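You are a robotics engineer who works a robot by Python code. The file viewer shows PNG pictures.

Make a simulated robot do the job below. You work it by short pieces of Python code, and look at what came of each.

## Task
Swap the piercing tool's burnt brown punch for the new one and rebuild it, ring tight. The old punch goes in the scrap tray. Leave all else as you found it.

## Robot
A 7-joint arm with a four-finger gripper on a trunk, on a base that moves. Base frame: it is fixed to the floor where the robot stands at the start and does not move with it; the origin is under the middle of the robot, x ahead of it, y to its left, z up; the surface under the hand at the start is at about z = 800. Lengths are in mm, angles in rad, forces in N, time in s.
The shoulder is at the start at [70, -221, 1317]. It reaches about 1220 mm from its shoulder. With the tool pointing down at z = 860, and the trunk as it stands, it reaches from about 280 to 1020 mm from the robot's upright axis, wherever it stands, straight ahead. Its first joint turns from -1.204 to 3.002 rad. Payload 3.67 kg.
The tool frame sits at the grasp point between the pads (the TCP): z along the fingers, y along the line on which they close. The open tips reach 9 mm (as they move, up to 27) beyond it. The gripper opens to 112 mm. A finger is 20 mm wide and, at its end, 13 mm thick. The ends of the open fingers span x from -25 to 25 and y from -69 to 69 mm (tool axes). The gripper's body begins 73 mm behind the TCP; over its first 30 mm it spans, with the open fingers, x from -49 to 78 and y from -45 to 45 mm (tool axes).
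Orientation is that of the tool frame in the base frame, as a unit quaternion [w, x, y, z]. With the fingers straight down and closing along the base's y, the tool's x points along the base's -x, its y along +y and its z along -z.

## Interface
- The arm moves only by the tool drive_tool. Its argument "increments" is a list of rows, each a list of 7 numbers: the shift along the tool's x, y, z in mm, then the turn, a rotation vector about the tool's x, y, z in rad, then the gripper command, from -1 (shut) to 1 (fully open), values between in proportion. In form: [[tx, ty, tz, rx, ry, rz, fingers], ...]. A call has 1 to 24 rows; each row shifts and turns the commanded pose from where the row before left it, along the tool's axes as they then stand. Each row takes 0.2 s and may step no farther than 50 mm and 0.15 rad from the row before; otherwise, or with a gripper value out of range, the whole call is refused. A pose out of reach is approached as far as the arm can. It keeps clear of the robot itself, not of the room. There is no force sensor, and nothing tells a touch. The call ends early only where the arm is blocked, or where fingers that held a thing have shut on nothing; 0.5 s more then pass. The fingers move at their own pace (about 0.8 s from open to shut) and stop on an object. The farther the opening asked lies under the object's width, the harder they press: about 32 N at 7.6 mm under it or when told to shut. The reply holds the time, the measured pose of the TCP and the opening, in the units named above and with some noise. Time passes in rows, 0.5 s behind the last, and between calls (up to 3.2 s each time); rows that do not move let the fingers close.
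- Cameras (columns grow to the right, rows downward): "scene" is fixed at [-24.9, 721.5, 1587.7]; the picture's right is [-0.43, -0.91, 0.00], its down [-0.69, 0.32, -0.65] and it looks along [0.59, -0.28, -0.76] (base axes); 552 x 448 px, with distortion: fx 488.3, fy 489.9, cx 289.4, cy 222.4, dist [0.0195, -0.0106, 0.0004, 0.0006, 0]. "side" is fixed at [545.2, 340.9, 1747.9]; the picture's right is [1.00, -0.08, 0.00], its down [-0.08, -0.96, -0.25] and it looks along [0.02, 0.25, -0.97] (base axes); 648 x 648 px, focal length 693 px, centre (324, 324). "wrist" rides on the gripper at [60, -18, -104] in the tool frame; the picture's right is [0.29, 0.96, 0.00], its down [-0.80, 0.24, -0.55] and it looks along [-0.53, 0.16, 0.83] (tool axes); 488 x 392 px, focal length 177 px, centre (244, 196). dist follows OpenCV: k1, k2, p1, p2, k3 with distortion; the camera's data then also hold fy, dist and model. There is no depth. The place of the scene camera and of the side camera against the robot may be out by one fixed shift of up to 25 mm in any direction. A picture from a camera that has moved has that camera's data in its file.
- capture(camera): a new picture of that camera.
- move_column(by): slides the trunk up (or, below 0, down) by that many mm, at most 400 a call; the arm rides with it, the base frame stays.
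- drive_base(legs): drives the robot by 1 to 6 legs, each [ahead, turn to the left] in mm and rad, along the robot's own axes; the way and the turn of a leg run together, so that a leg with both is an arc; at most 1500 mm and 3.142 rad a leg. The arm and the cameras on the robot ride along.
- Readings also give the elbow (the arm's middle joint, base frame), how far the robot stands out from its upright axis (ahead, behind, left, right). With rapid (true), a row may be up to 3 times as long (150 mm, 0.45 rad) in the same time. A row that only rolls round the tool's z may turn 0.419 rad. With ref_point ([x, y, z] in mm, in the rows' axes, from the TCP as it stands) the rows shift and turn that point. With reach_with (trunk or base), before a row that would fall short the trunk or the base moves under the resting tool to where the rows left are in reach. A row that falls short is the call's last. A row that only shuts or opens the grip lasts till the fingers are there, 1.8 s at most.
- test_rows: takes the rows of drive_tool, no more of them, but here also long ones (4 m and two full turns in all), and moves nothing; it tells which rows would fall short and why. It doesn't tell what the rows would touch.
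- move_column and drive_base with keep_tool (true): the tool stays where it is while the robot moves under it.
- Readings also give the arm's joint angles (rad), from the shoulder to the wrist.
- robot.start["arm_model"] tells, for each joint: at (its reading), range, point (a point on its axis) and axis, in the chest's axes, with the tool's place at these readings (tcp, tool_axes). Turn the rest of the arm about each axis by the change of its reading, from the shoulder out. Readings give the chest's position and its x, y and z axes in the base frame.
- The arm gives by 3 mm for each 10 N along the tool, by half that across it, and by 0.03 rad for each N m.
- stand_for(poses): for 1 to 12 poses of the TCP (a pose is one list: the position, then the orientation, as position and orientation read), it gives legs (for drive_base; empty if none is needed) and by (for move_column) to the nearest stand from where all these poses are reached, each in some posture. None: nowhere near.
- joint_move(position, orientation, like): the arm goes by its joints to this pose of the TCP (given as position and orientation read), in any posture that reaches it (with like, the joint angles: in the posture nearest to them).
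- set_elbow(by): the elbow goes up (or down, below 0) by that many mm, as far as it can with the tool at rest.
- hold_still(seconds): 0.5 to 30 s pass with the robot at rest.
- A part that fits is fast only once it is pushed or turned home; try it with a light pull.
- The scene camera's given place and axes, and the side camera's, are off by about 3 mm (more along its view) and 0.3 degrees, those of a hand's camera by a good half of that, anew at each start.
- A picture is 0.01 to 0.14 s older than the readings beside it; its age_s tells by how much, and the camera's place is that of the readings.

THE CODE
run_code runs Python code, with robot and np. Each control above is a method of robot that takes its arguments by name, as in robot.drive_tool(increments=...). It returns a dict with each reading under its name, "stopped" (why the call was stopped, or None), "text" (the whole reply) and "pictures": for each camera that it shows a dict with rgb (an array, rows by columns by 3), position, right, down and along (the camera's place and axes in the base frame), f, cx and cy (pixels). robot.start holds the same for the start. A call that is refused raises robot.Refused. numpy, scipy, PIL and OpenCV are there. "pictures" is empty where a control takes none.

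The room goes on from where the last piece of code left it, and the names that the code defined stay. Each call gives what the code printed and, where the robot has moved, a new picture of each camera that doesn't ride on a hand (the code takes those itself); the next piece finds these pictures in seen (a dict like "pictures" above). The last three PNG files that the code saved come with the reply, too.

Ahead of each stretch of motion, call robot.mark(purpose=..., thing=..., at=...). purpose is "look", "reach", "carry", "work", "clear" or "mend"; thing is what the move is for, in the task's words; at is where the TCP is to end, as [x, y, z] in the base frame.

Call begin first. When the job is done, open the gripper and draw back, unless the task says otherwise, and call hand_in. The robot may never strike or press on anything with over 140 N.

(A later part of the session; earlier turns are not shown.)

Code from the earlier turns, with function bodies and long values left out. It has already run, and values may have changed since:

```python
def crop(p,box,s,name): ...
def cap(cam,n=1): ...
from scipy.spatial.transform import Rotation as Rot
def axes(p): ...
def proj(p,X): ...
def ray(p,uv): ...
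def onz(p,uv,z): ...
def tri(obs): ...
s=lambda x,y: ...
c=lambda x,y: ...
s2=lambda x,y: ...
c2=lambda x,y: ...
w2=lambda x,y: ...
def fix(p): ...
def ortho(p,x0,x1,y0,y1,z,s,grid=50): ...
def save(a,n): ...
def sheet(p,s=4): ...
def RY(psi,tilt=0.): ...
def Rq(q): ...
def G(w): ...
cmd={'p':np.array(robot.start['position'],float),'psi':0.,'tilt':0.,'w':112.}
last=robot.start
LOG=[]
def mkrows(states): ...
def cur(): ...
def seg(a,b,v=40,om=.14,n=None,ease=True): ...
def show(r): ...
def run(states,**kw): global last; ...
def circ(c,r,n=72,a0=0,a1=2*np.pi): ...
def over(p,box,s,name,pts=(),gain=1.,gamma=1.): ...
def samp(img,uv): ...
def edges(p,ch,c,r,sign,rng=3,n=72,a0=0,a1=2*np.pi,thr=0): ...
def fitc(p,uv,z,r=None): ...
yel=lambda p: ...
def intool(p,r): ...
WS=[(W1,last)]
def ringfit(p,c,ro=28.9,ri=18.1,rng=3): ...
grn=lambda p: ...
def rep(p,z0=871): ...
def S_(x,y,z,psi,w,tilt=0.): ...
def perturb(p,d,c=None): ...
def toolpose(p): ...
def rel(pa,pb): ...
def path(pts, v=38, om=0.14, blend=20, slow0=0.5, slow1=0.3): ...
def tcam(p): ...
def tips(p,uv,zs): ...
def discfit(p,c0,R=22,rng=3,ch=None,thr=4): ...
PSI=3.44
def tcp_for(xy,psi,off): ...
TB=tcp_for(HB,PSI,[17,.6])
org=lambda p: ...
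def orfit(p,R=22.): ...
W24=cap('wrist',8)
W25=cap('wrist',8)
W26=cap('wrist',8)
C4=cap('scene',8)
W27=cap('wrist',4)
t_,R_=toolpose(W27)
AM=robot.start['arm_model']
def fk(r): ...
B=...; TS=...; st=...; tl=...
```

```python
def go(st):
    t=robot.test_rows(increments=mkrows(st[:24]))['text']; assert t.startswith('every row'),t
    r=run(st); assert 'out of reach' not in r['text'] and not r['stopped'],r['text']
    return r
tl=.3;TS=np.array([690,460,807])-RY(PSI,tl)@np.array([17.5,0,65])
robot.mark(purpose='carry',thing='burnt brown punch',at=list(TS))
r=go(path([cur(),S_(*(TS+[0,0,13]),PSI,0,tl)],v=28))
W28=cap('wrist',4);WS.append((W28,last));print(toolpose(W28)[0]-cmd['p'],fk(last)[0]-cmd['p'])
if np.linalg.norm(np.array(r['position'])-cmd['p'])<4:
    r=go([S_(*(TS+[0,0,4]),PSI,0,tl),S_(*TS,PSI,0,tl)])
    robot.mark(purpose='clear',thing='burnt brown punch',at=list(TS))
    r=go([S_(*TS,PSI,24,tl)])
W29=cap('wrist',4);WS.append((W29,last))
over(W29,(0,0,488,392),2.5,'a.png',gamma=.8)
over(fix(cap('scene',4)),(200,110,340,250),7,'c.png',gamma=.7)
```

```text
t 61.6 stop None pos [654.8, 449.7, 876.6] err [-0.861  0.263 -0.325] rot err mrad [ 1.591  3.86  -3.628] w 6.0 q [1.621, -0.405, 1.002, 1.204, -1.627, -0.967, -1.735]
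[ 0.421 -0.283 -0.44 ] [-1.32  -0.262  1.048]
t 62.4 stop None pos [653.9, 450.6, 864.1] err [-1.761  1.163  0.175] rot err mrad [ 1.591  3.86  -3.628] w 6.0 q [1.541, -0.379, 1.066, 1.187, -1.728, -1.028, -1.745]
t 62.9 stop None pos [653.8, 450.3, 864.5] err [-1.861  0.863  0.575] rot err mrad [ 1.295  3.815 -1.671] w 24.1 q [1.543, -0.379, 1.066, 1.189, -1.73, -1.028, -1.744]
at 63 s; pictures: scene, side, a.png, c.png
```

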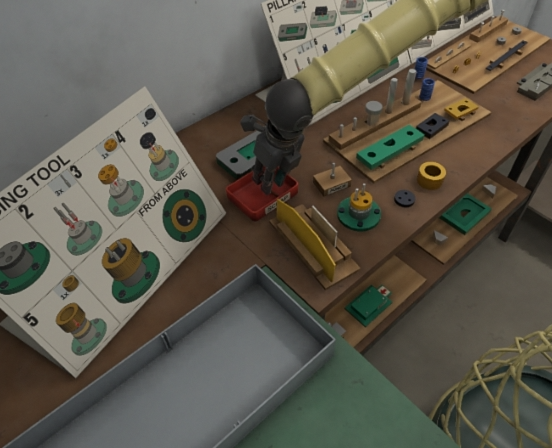

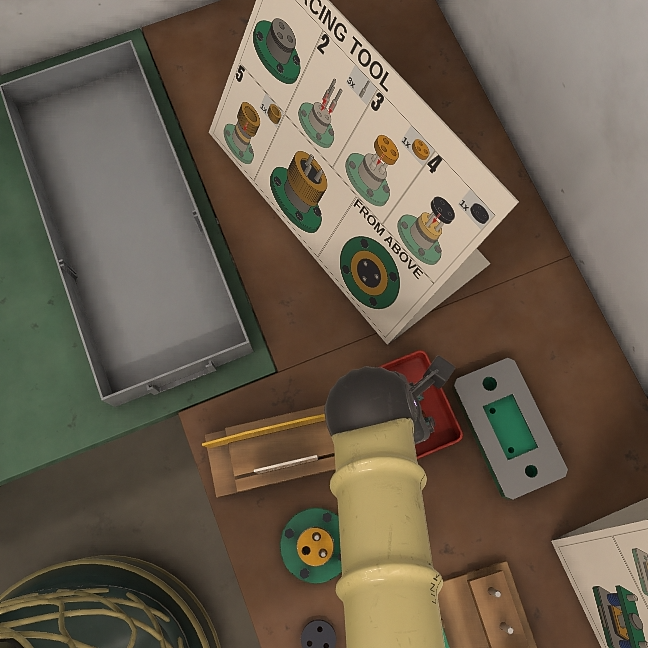

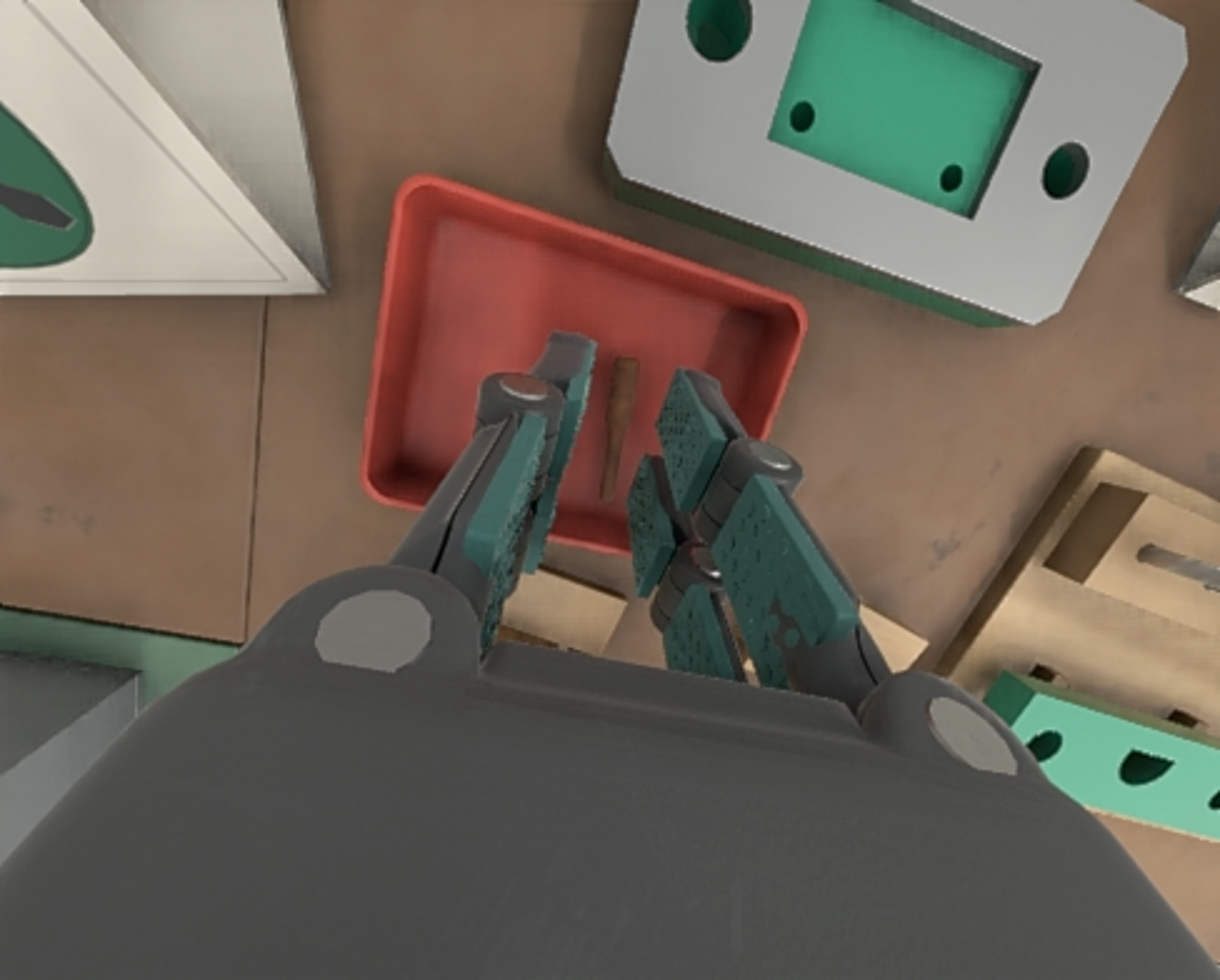

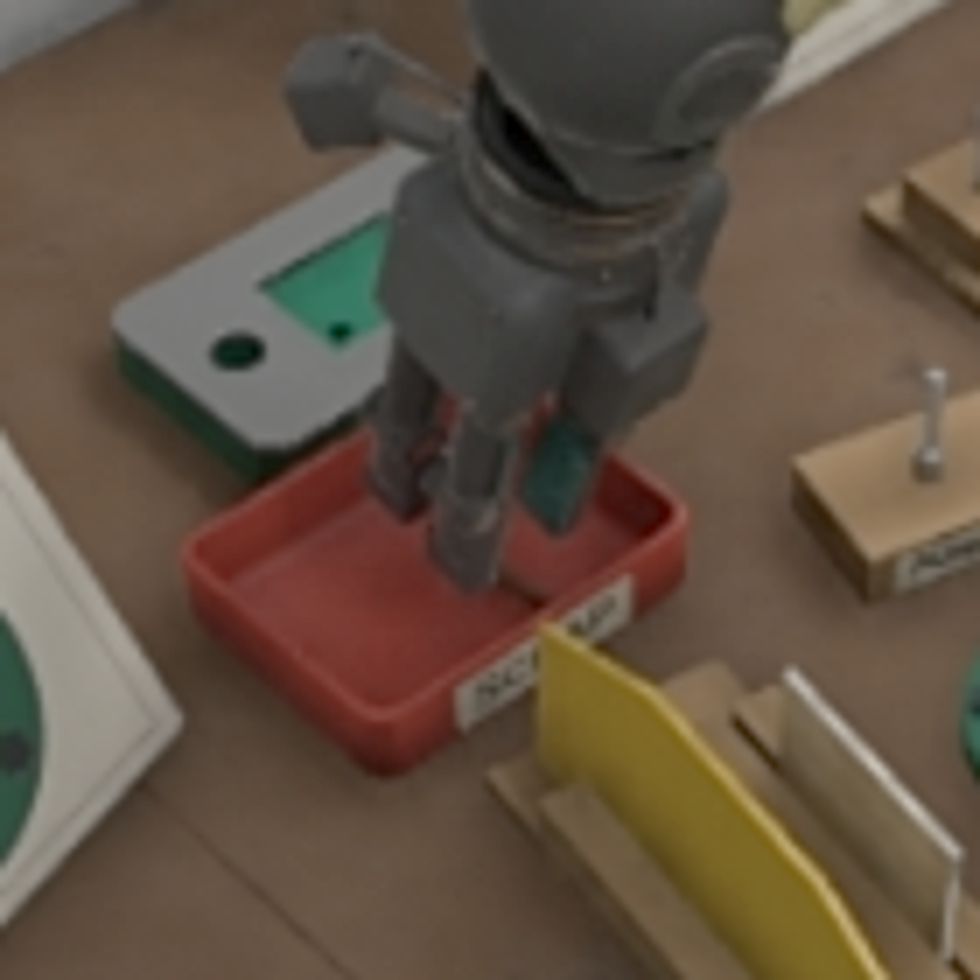

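```python
cmd['Rerr']=np.array([1.5,3.8,0])/1000
def mkrows(states):
    p=cmd['p'].copy();R=Rot.from_rotvec(cmd['Rerr']).as_matrix()@RY(cmd['psi'],cmd['tilt']);rows=[]
    for st in states:
        R2=RY(st[3],st[4]); rows.append([*map(float,R.T@(st[:3]-p)),*map(float,Rot.from_matrix(R.T@R2).as_rotvec()),G(st[5])]); p=np.array(st[:3]);R=R2
    return rows
def run(states,**kw):
    global last
    for i in range(0,len(states),24):
        ch=states[i:i+24]; r=robot.drive_tool(increments=mkrows(ch),**kw); st=ch[-1]
        cmd.update(p=np.array(st[:3],float),psi=st[3],tilt=st[4],w=st[5],Rerr=np.zeros(3)); last=r; LOG.append((cur(),{k:v for k,v in r.items() if k!='pictures'})); show(r)
        if r['stopped'] or 'out of reach' in r['text']: print(r['text']); break
    return r
NP_=np.array([629.7,310.0]);TN=tcp_for(NP_,PSI,[17.5,.4])
st=path([cur(),S_(648,440,920,PSI,24,.2),S_(*TN,930,PSI,24,0),S_(*TN,897,PSI,24)],v=35,blend=30)
print(np.array(st)[:,:5])
robot.mark(purpose='reach',thing='new punch',at=[*TN,874])
r=go(st)
W30=cap('wrist',8);WS.append((W30,last));print(toolpose(W30)[0]-cmd['p'],fk(last)[0]-cmd['p'])
over(W30,(190,80,310,200),9,'a.png',[circ([*NP_,824.5],5.3,24),circ([*NP_,866.6],3,24)],gamma=.8)
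```

```text
[[653.454 446.719 880.079   3.44    0.271]
 [648.035 436.651 910.572   3.44    0.21 ]
 [639.65  407.98  922.376   3.44    0.152]
 [631.329 376.074 924.744   3.44    0.105]
 [623.008 344.167 927.111   3.44    0.058]
 [614.761 312.544 925.363   3.44    0.011]
 [612.856 305.237 906.917   3.44    0.   ]
 [612.856 305.237 897.      3.44    0.   ]]
t 65.0 stop None pos [610.8, 305.6, 897.3] err [-2.056  0.363  0.3  ] rot err mrad [-1.68  -2.275 -1.32 ] w 24.1 q [1.602, -0.11, 1.138, 1.506, -1.51, -1.14, -1.841]
[-1.187  0.375 -0.68 ] [-2.074 -0.17  -0.426]
at 65 s; pictures: scene, side, a.png
```

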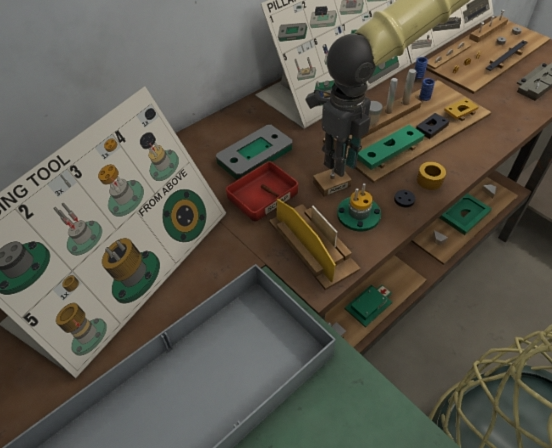

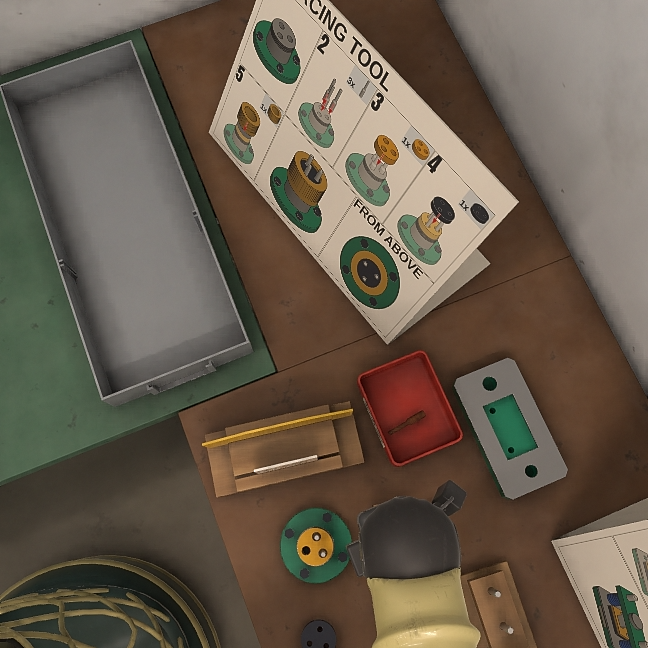

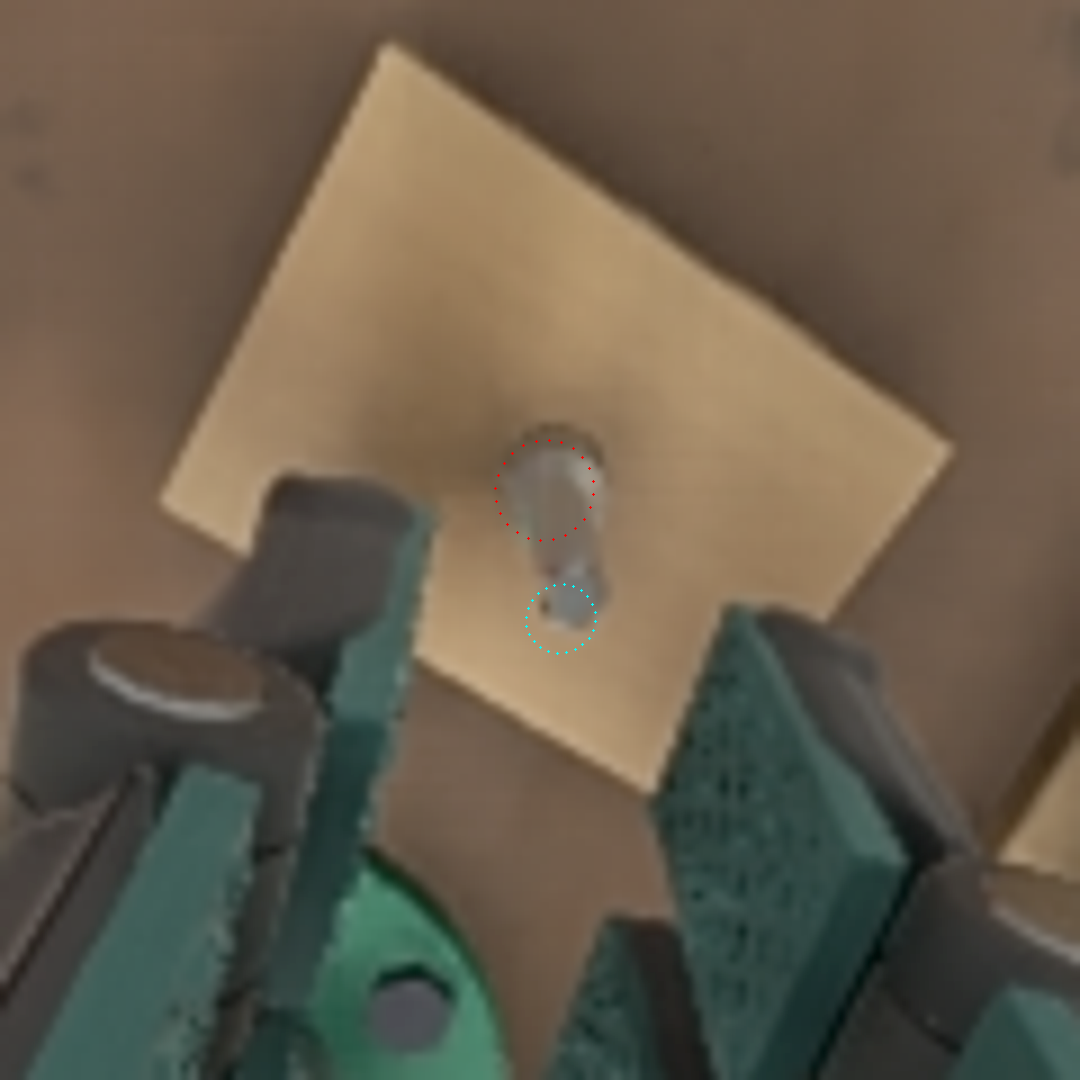

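```python
q=tcam(W30);a=onz(q,(190+571/9,80+597/9),29.7);b=onz(q,(190+555/9,80+474/9),71.8);print(a,b)
cs=np.array([onz(q,(190+x/9,80+y/9),71.8) for x,y in((386,39),(958,450),(652,797),(158,503))]);print(cs,np.linalg.norm(cs-np.roll(cs,1,0),axis=1),cs.mean(0))
cmd['p']+=np.array([-1.1,.1,-.8])
d=RY(PSI)@np.r_[(a[:2]+b[:2])/2-[17.5,.4],0];TN=cmd['p'][:2]+d[:2];print(d,TN)
r=go([S_(*TN,886,PSI,22),S_(*TN,877,PSI,18),S_(*TN,873.5,PSI,18)])
W31=cap('wrist',8);WS.append((W31,last));print(toolpose(W31)[0]-cmd['p'],fk(last)[0]-cmd['p'])
over(tcam(W31),(200,100,300,200),10,'a.png',[circ([17.5,.4,49],5.3,24),circ([17.5,.4,7],3,24)],gamma=.8)
```

```text
[20.545  1.244 29.7  ] [20.338  1.449 71.8  ]
[[ 53.333 -25.989  71.8  ]
 [ 35.062  41.779  71.8  ]
 [-12.188  24.386  71.8  ]
 [  5.031 -38.836  71.8  ]] [49.982 70.188 50.349 65.525] [20.31   0.335 71.8  ]
[ 3.09 -0.04  0.  ] [614.845 305.297]
t 66.1 stop None pos [613.6, 305.4, 874.1] err [-1.245  0.103  0.6  ] rot err mrad [-1.68  -2.275 -1.32 ] w 17.9 q [1.573, -0.115, 1.126, 1.482, -1.531, -1.127, -1.85]
[-1.094 -0.184 -0.023] [-0.92   0.926  1.532]
at 66 s; pictures: scene, side, a.png
```

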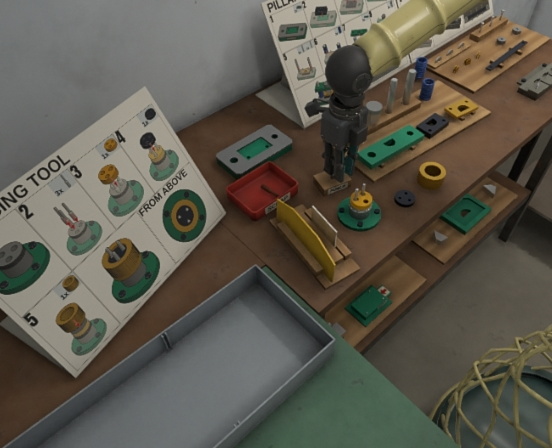

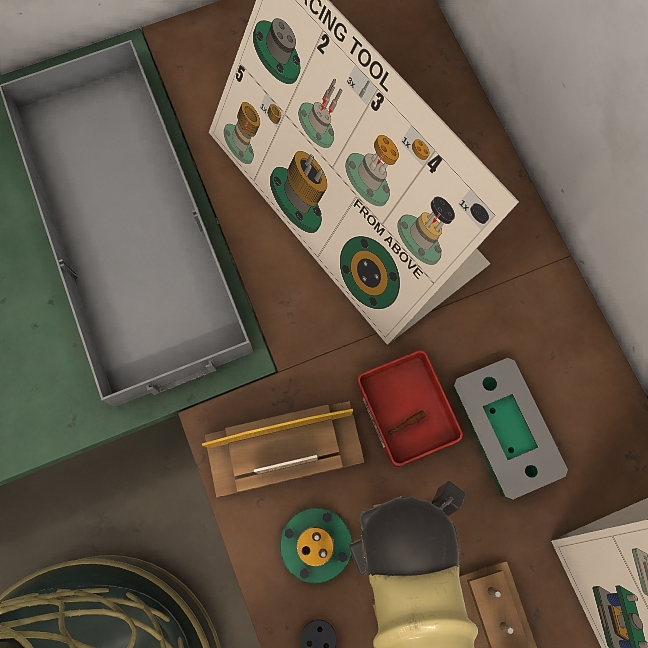

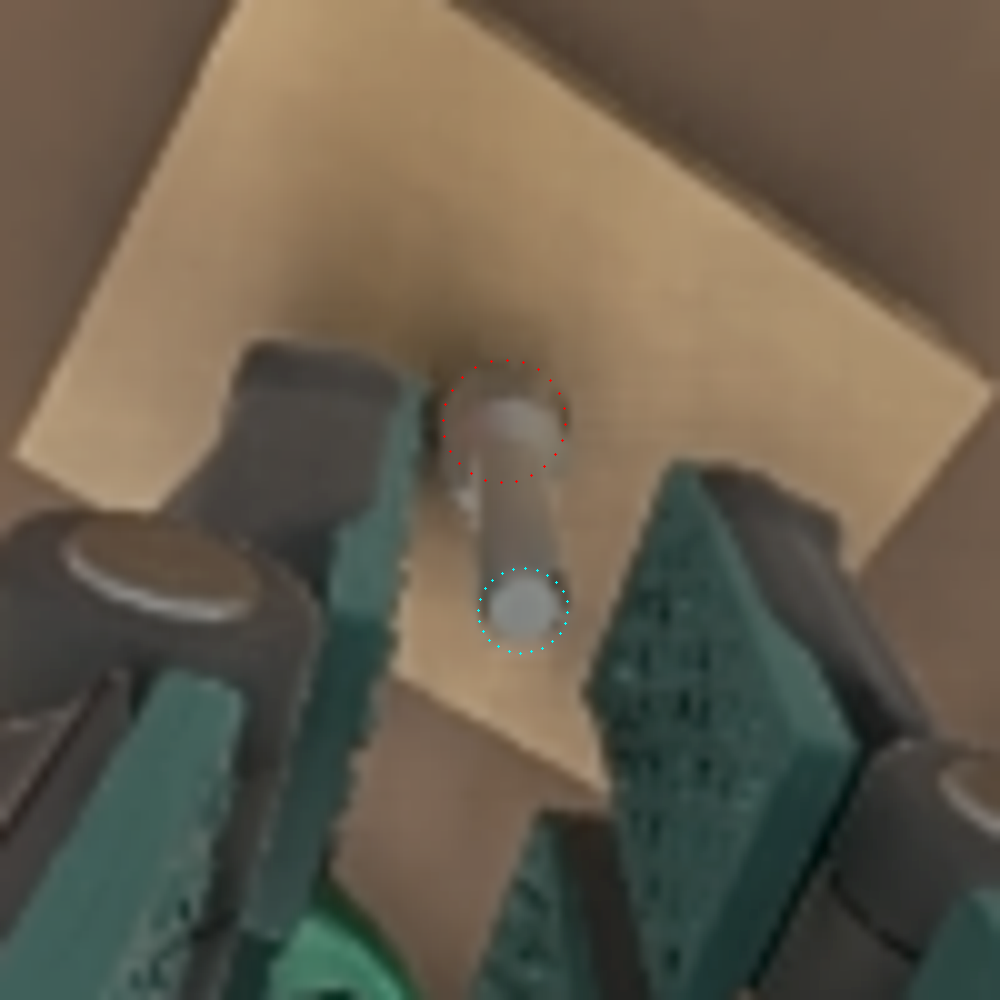

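```python
r=go([S_(*TN,873.5,PSI,0)])
W32=cap('wrist',4)
robot.mark(purpose='carry',thing='new punch',at=[*TB,890])
a=S_(*TN,893,PSI,0)
st=[S_(*TN,876,PSI,0),S_(*TN,883,PSI,0),a]+path([a,S_(*TN,968,PSI,0),S_(*TB,968,PSI,0),S_(*TB,927,PSI,0)],v=24,blend=20,slow0=.7,slow1=.25)
print(np.array(st)[:,:3])
r=go(st)
W33=cap('wrist',12);WS.append((W33,last));orfit(W33);C5=cap('scene',8)
save(np.hstack([over(tcam(p),(220,95,285,165),11,None,[circ([17.5,.4,65],4.9,24)],gamma=.8) for p in (W26,W33)]),'a.png')
over(fix(C5),(320,150,420,240),10,'c.png',gamma=.7)
```

```text
t 66.6 stop None pos [613.9, 305.4, 874.0] err [-0.945  0.103  0.5  ] rot err mrad [-1.68  -2.275 -1.32 ] w 6.1 q [1.573, -0.115, 1.124, 1.48, -1.531, -1.127, -1.852]
[[614.845 305.297 876.   ]
 [614.845 305.297 883.   ]
 [614.845 305.297 893.   ]
 [614.845 305.297 908.924]
 [614.845 305.297 931.671]
 [614.15  305.222 954.365]
 [598.18  303.505 967.784]
 [575.569 301.073 968.   ]
 [552.952 298.64  968.   ]
 [530.334 296.208 968.   ]
 [507.951 293.801 966.202]
 [497.965 292.727 947.473]
 [497.965 292.727 932.687]
 [497.965 292.727 927.   ]]
t 69.7 stop None pos [496.6, 293.4, 928.7] err [-1.365  0.673  1.7  ] rot err mrad [-1.68  -2.275 -1.32 ] w 6.1 q [1.674, -0.105, 1.15, 1.777, -1.557, -1.131, -1.581]
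orange z 72.58 (exp 72.28) [30.96   0.004 22.     0.068 63.   ]
  hole [18.45   0.18   5.454  0.06  24.   ] pred [18.856  0.219]
  hole [ 36.747 -10.253   5.412   0.1    30.   ] pred [ 36.678 -10.24 ]
  hole [36.902 10.362  5.35   0.101 36.   ] pred [37.006 10.683]
at 70 s; pictures: scene, side, a.png, c.png
```

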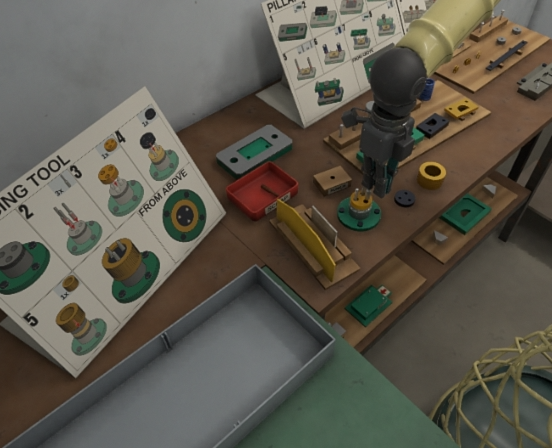

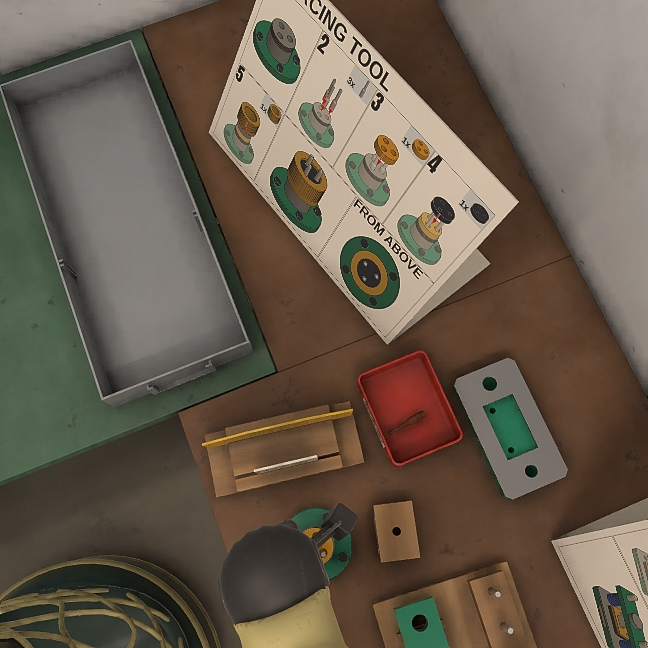

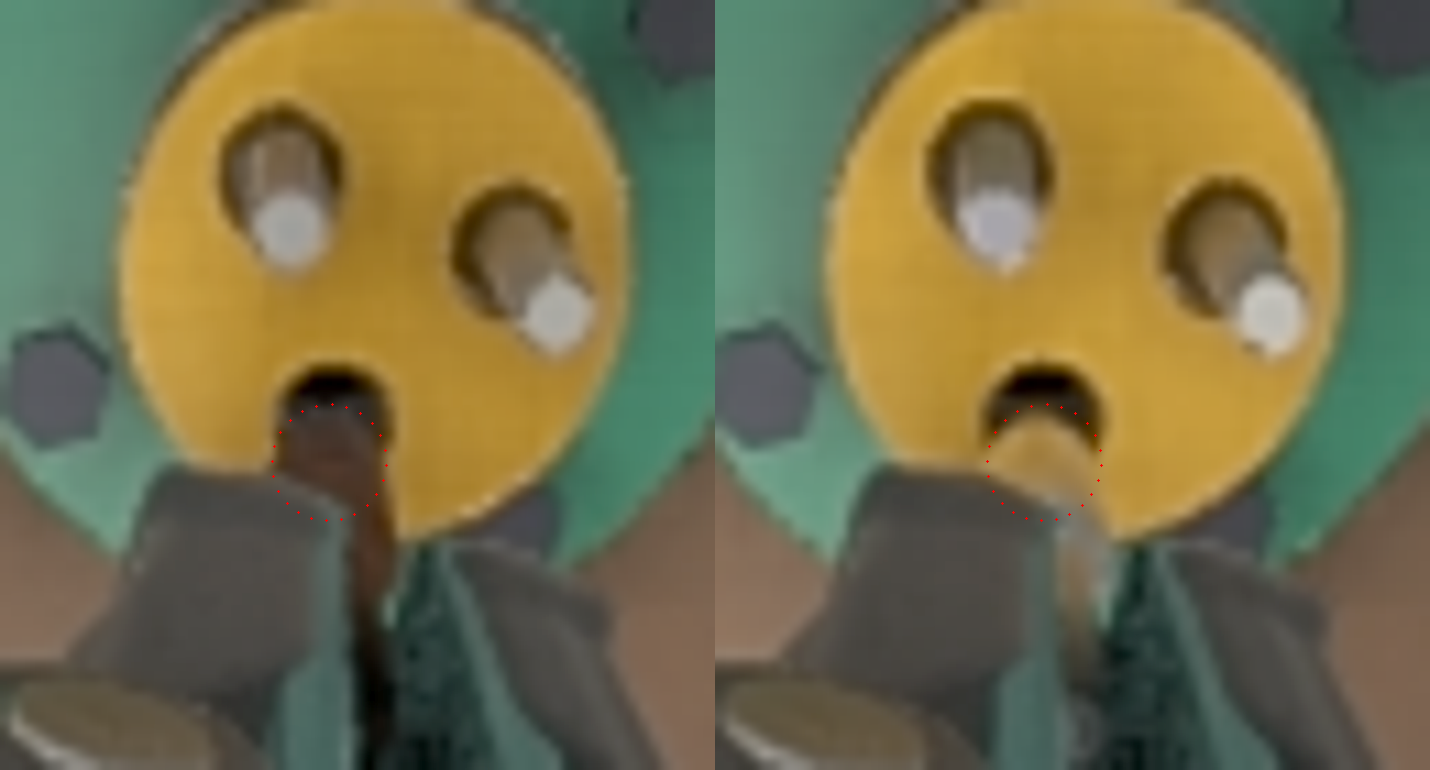

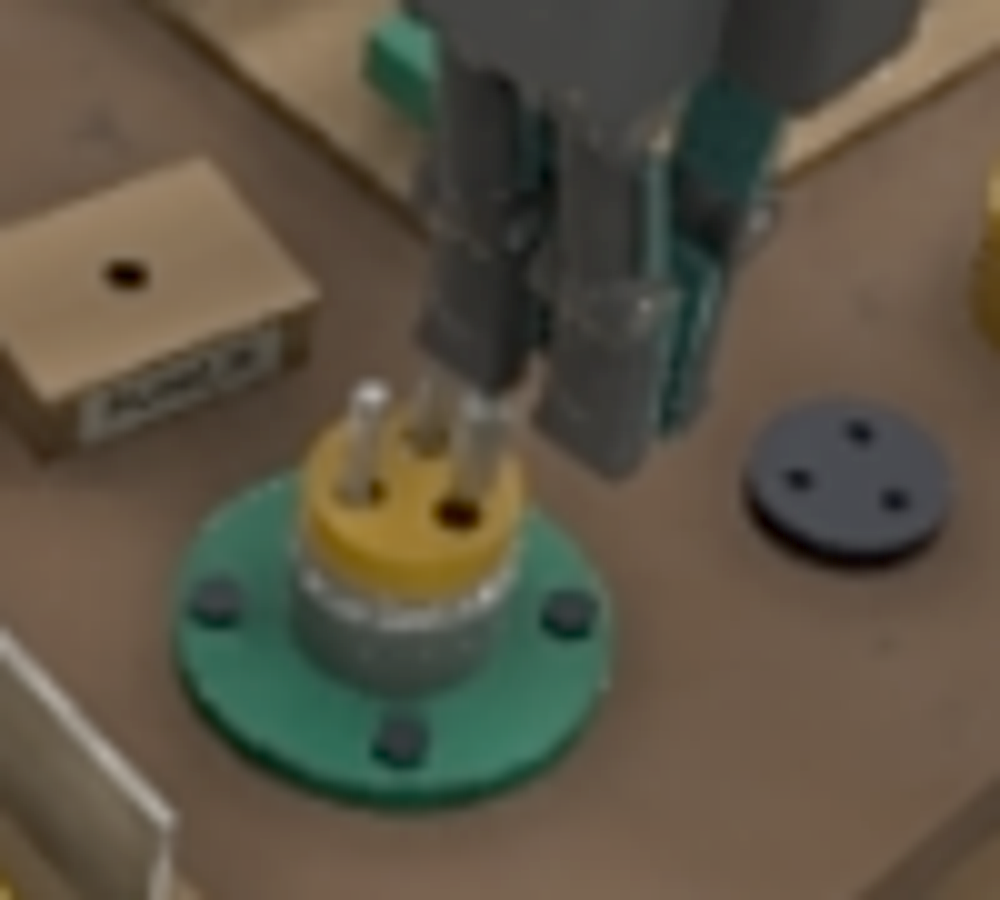

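```python
def pfit(p,zb=63,r=4.8):
    q=tcam(p);e=edges(q,org(q),[17.2,.3,zb],r,-1,rng=1.6,n=21,a0=-1.1,a1=.75,thr=10);print('punch end',fitc(q,e,zb,r=r),fitc(q,e,zb))
pfit(W33)
a=onz(W29,(627/2.5,357/2.5),808);b=onz(W29,(606/2.5,499/2.5),808);print('len',np.linalg.norm(a-b))
d=RY(PSI)@np.array([1.1,0,0]);TI=TB+d[:2]
r=go([S_(*TI,923,PSI,0),S_(*TI,920,PSI,0)])
W34=cap('wrist',12);WS.append((W34,last));orfit(W34);pfit(W34);C6=cap('scene',8)
save(np.hstack([over(tcam(p),(220,95,285,165),11,None,gamma=.8) for p in (W33,W34)]),'a.png')
over(fix(C6),(335,170,395,230),14,'c.png',gamma=.7)
save(ortho(W29,620,710,420,480,808,12,10),'b.png')
```

```text
punch end [26.096  0.497  2.096  0.376 21.   ] [17.662 -0.203  4.102  0.092 21.   ]
len 57.106229286593184
t 70.6 stop None pos [497.3, 293.0, 920.8] err [-1.716 -0.05   0.8  ] rot err mrad [-1.68  -2.275 -1.32 ] w 6.1 q [1.667, -0.108, 1.141, 1.768, -1.562, -1.122, -1.583]
orange z 65.23 (exp 65.54) [29.379  0.388 22.     0.103 59.   ]
  hole [16.525  0.394  6.204  0.046 19.   ] pred [17.276  0.604]
  hole [34.898 -9.932  5.479  0.093 32.   ] pred [35.097 -9.856]
  hole [35.127 10.879  5.422  0.053 36.   ] pred [35.426 11.067]
punch end [25.644 -0.837  1.926  0.487 21.   ] [16.88   0.148  4.475  0.042 21.   ]
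at 71 s; pictures: scene, side, a.png, c.png, b.png
```

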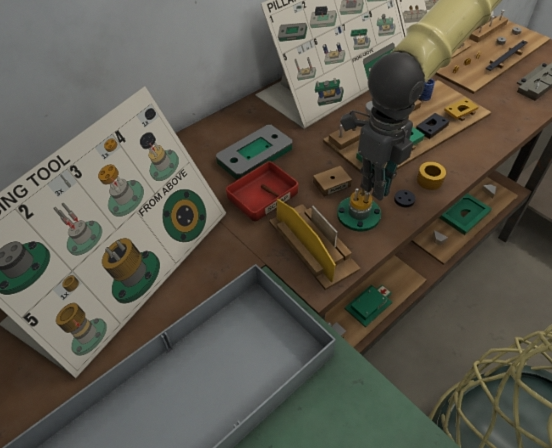

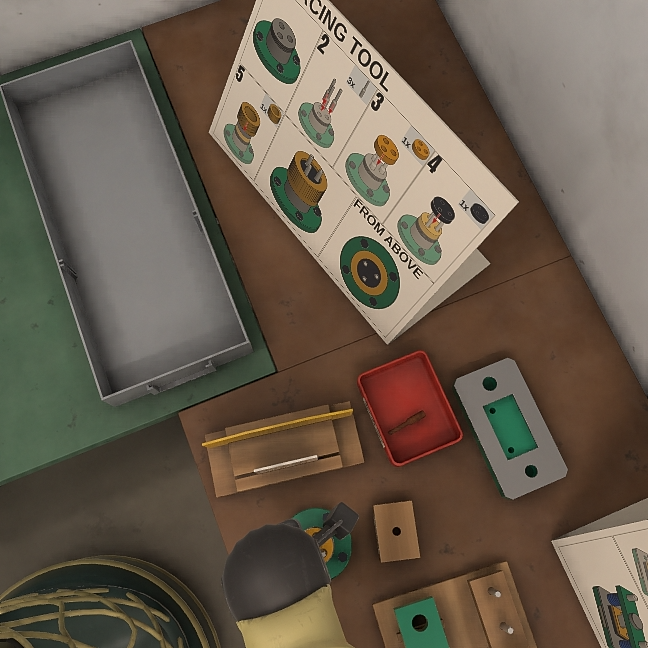

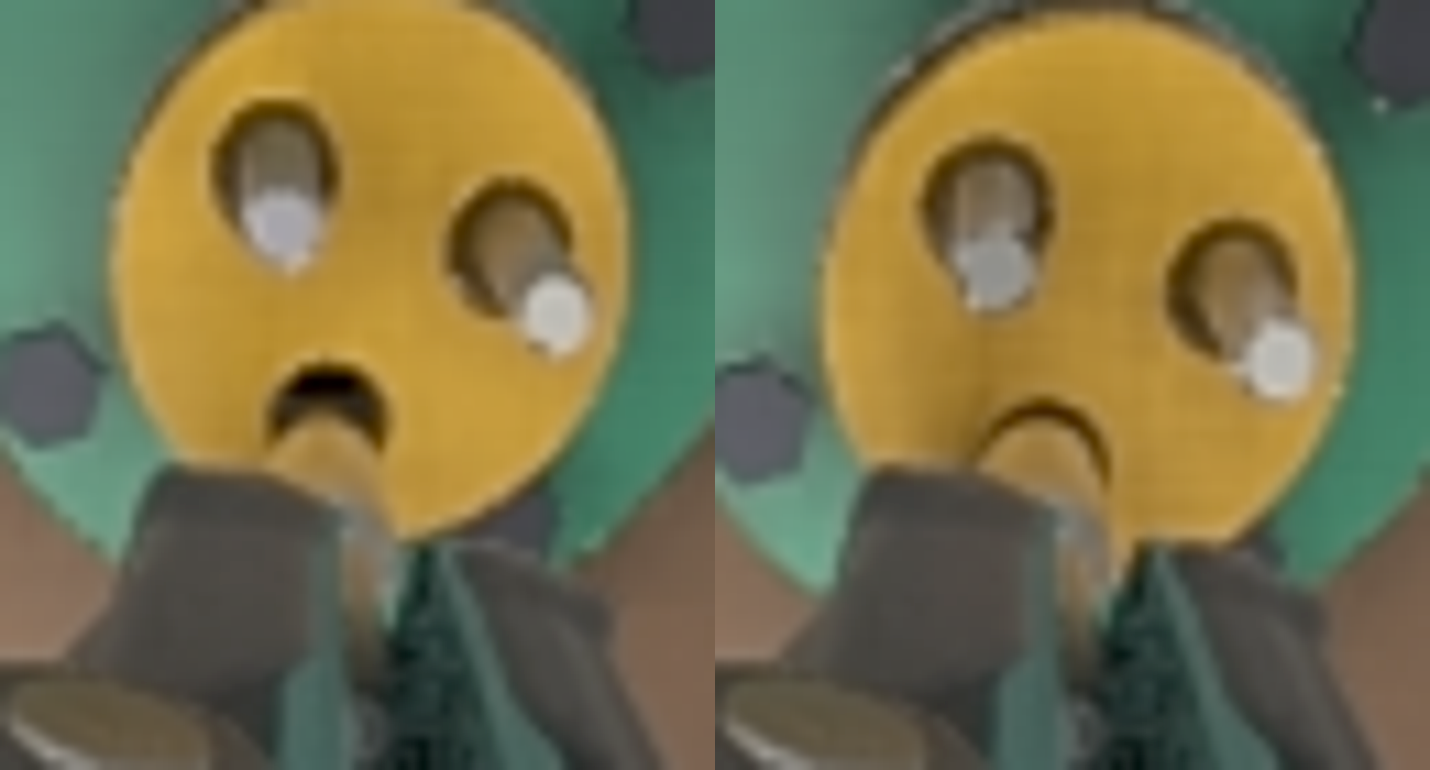

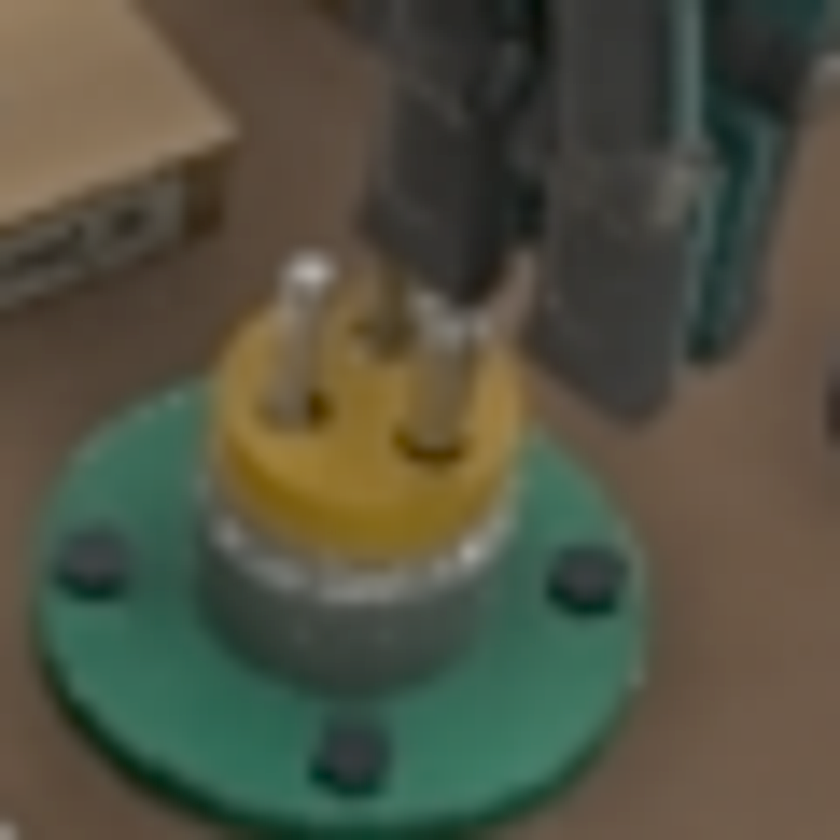

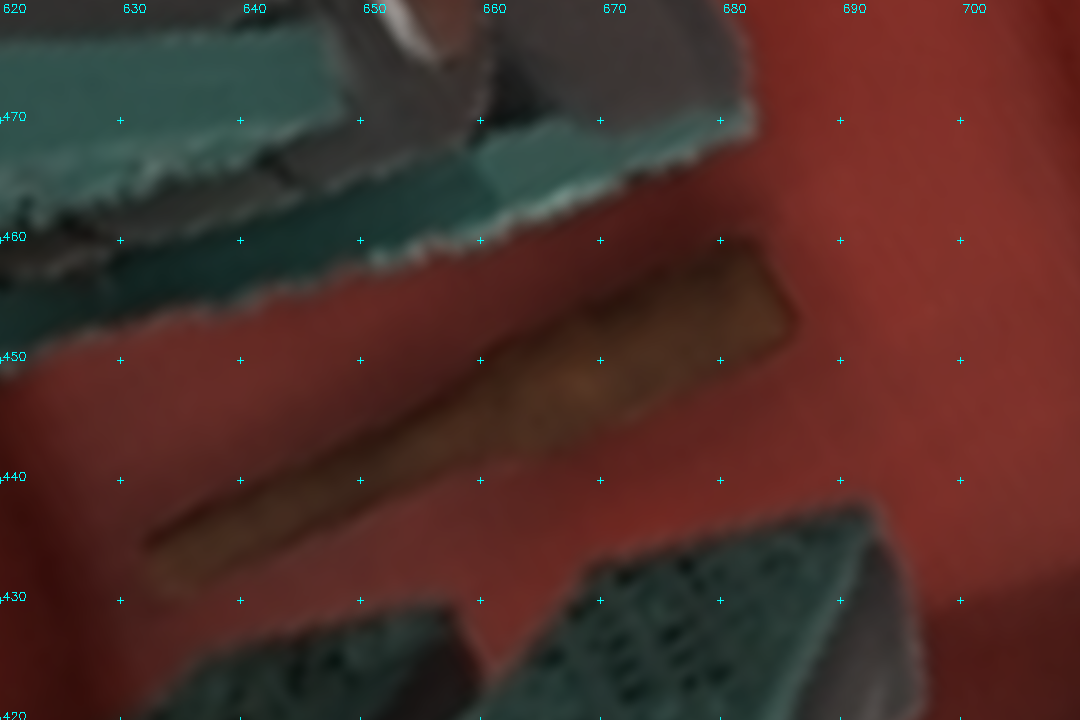

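```python
TI=TI+(RY(PSI)@np.array([0,.2,0]))[:2]
robot.mark(purpose='work',thing='new punch',at=[*TI,888])
r=go([S_(*TI,917,PSI,0),S_(*TI,913.5,PSI,0)])
W35=cap('wrist',8);WS.append((W35,last));z,_,_=orfit(W35)
ims=[W35]
if z<60.5:
    r=go([S_(*TI,909,PSI,0),S_(*TI,905,PSI,0),S_(*TI,901,PSI,0)])
    W36=cap('wrist',8);WS.append((W36,last));z,_,_=orfit(W36);ims.append(W36)
save(np.hstack([over(tcam(p),(220,95,285,165),10,None,gamma=.8) for p in ims]),'a.png')
over(fix(cap('scene',6)),(335,170,395,230),12,'c.png',gamma=.7)
```

```text
t 71.3 stop None pos [498.6, 292.6, 913.8] err [-0.475 -0.259  0.3  ] rot err mrad [-1.68  -2.275 -1.32 ] w 6.1 q [1.655, -0.106, 1.14, 1.765, -1.574, -1.124, -1.583]
orange z 58.22 (exp 57.62) [29.248 -0.614 22.     0.131 59.   ]
  hole [16.811 -0.403  6.131  0.104 19.   ] pred [17.144 -0.391]
  hole [ 34.881 -10.631   5.379   0.151  30.   ] pred [ 34.961 -10.861]
  hole [35.127  9.805  5.391  0.09  36.   ] pred [35.3   10.062]
t 72.2 stop None pos [498.4, 292.4, 901.5] err [-0.675 -0.459  0.5  ] rot err mrad [-1.68  -2.275 -1.32 ] w 6.1 q [1.644, -0.113, 1.122, 1.756, -1.585, -1.11, -1.583]
orange z 46.25 (exp 46.22) [29.054 -0.359 22.     0.115 52.   ]
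  hole [ 34.578 -10.475   5.458   0.081  31.   ] pred [ 34.778 -10.6  ]
  hole [34.793 10.169  5.444  0.093 36.   ] pred [35.094 10.323]
at 72 s; pictures: scene, side, a.png, c.png
```

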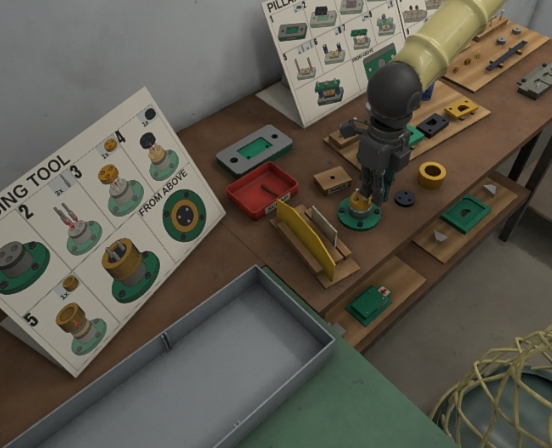

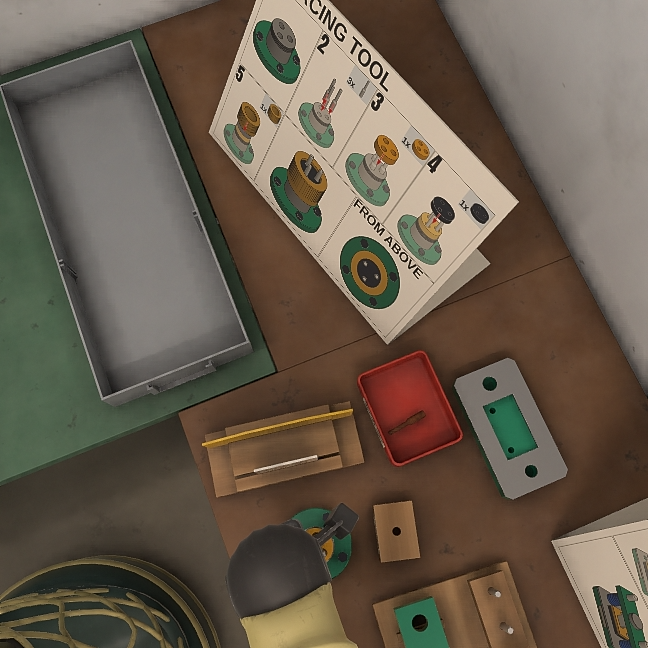

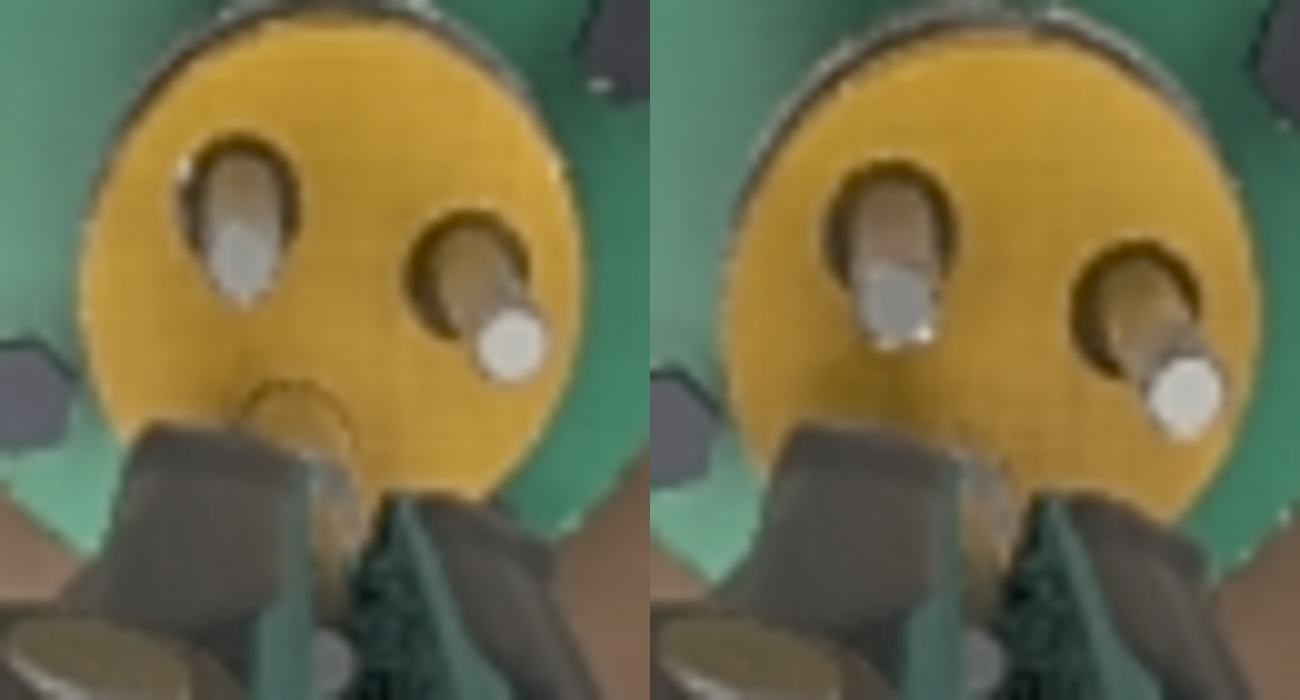

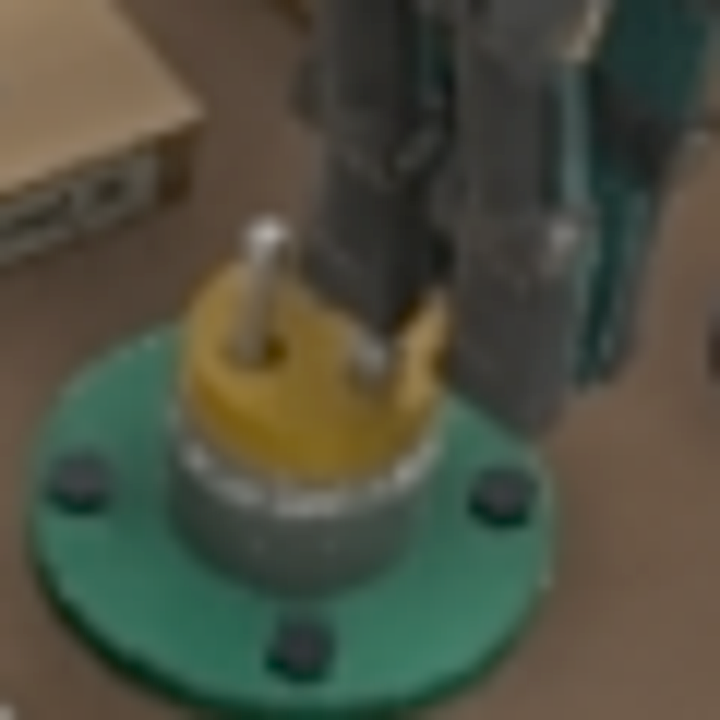

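```python
r=go([S_(*TI,896,PSI,0),S_(*TI,891,PSI,0),S_(*TI,887.5,PSI,0)])
W37=cap('wrist',8);WS.append((W37,last));z,_,_=orfit(W37)
r=go([S_(*TI,884.5,PSI,0)])
W38=cap('wrist',8);WS.append((W38,last));z,_,_=orfit(W38)
print(rel(W24,W37),rel(W24,W38),rel(W24,W25))
save(np.hstack([over(tcam(p),(220,95,285,185),8,None,gamma=.8) for p in (W36,W37,W38)]),'a.png')
```

```text
t 73.0 stop None pos [498.3, 293.1, 891.5] err [-0.775  0.241  4.   ] rot err mrad [ 0.595 -3.956 -1.32 ] w 6.1 q [1.627, -0.117, 1.114, 1.745, -1.602, -1.107, -1.58]
orange z 34.63 (exp 35.18) [29.529 -0.123 22.     0.164 48.   ]
  hole [ 34.807 -10.193   5.454   0.09   27.   ] pred [ 35.267 -10.355]
  hole [35.182 10.488  5.474  0.085 34.   ] pred [35.553 10.568]
t 73.4 stop None pos [498.1, 293.2, 891.4] err [-0.975  0.341  6.9  ] rot err mrad [ 1.189 -7.912 -3.298] w 6.1 q [1.628, -0.119, 1.112, 1.747, -1.606, -1.103, -1.576]
orange z 34.40 (exp 35.33) [29.363 -0.078 22.     0.119 48.   ]
  hole [ 34.84  -10.143   5.452   0.066  27.   ] pred [ 35.083 -10.32 ]
  hole [35.215 10.436  5.465  0.09  34.   ] pred [35.406 10.603]
(array([-0.565,  0.109,  0.51 ]), array([-2.017, -3.064,  1.042]), np.float64(0.15973140599231783), np.int64(106)) (array([-0.598,  0.102,  0.472]), array([-1.341, -4.53 ,  0.89 ]), np.float64(0.1686899250017575), np.int64(105)) (array([-0.376,  0.083,  6.528]), array([ 0.069, -0.053, -0.058]), np.float64(0.186760923619957), np.int64(105))
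at 73 s; pictures: scene, side, a.png
```

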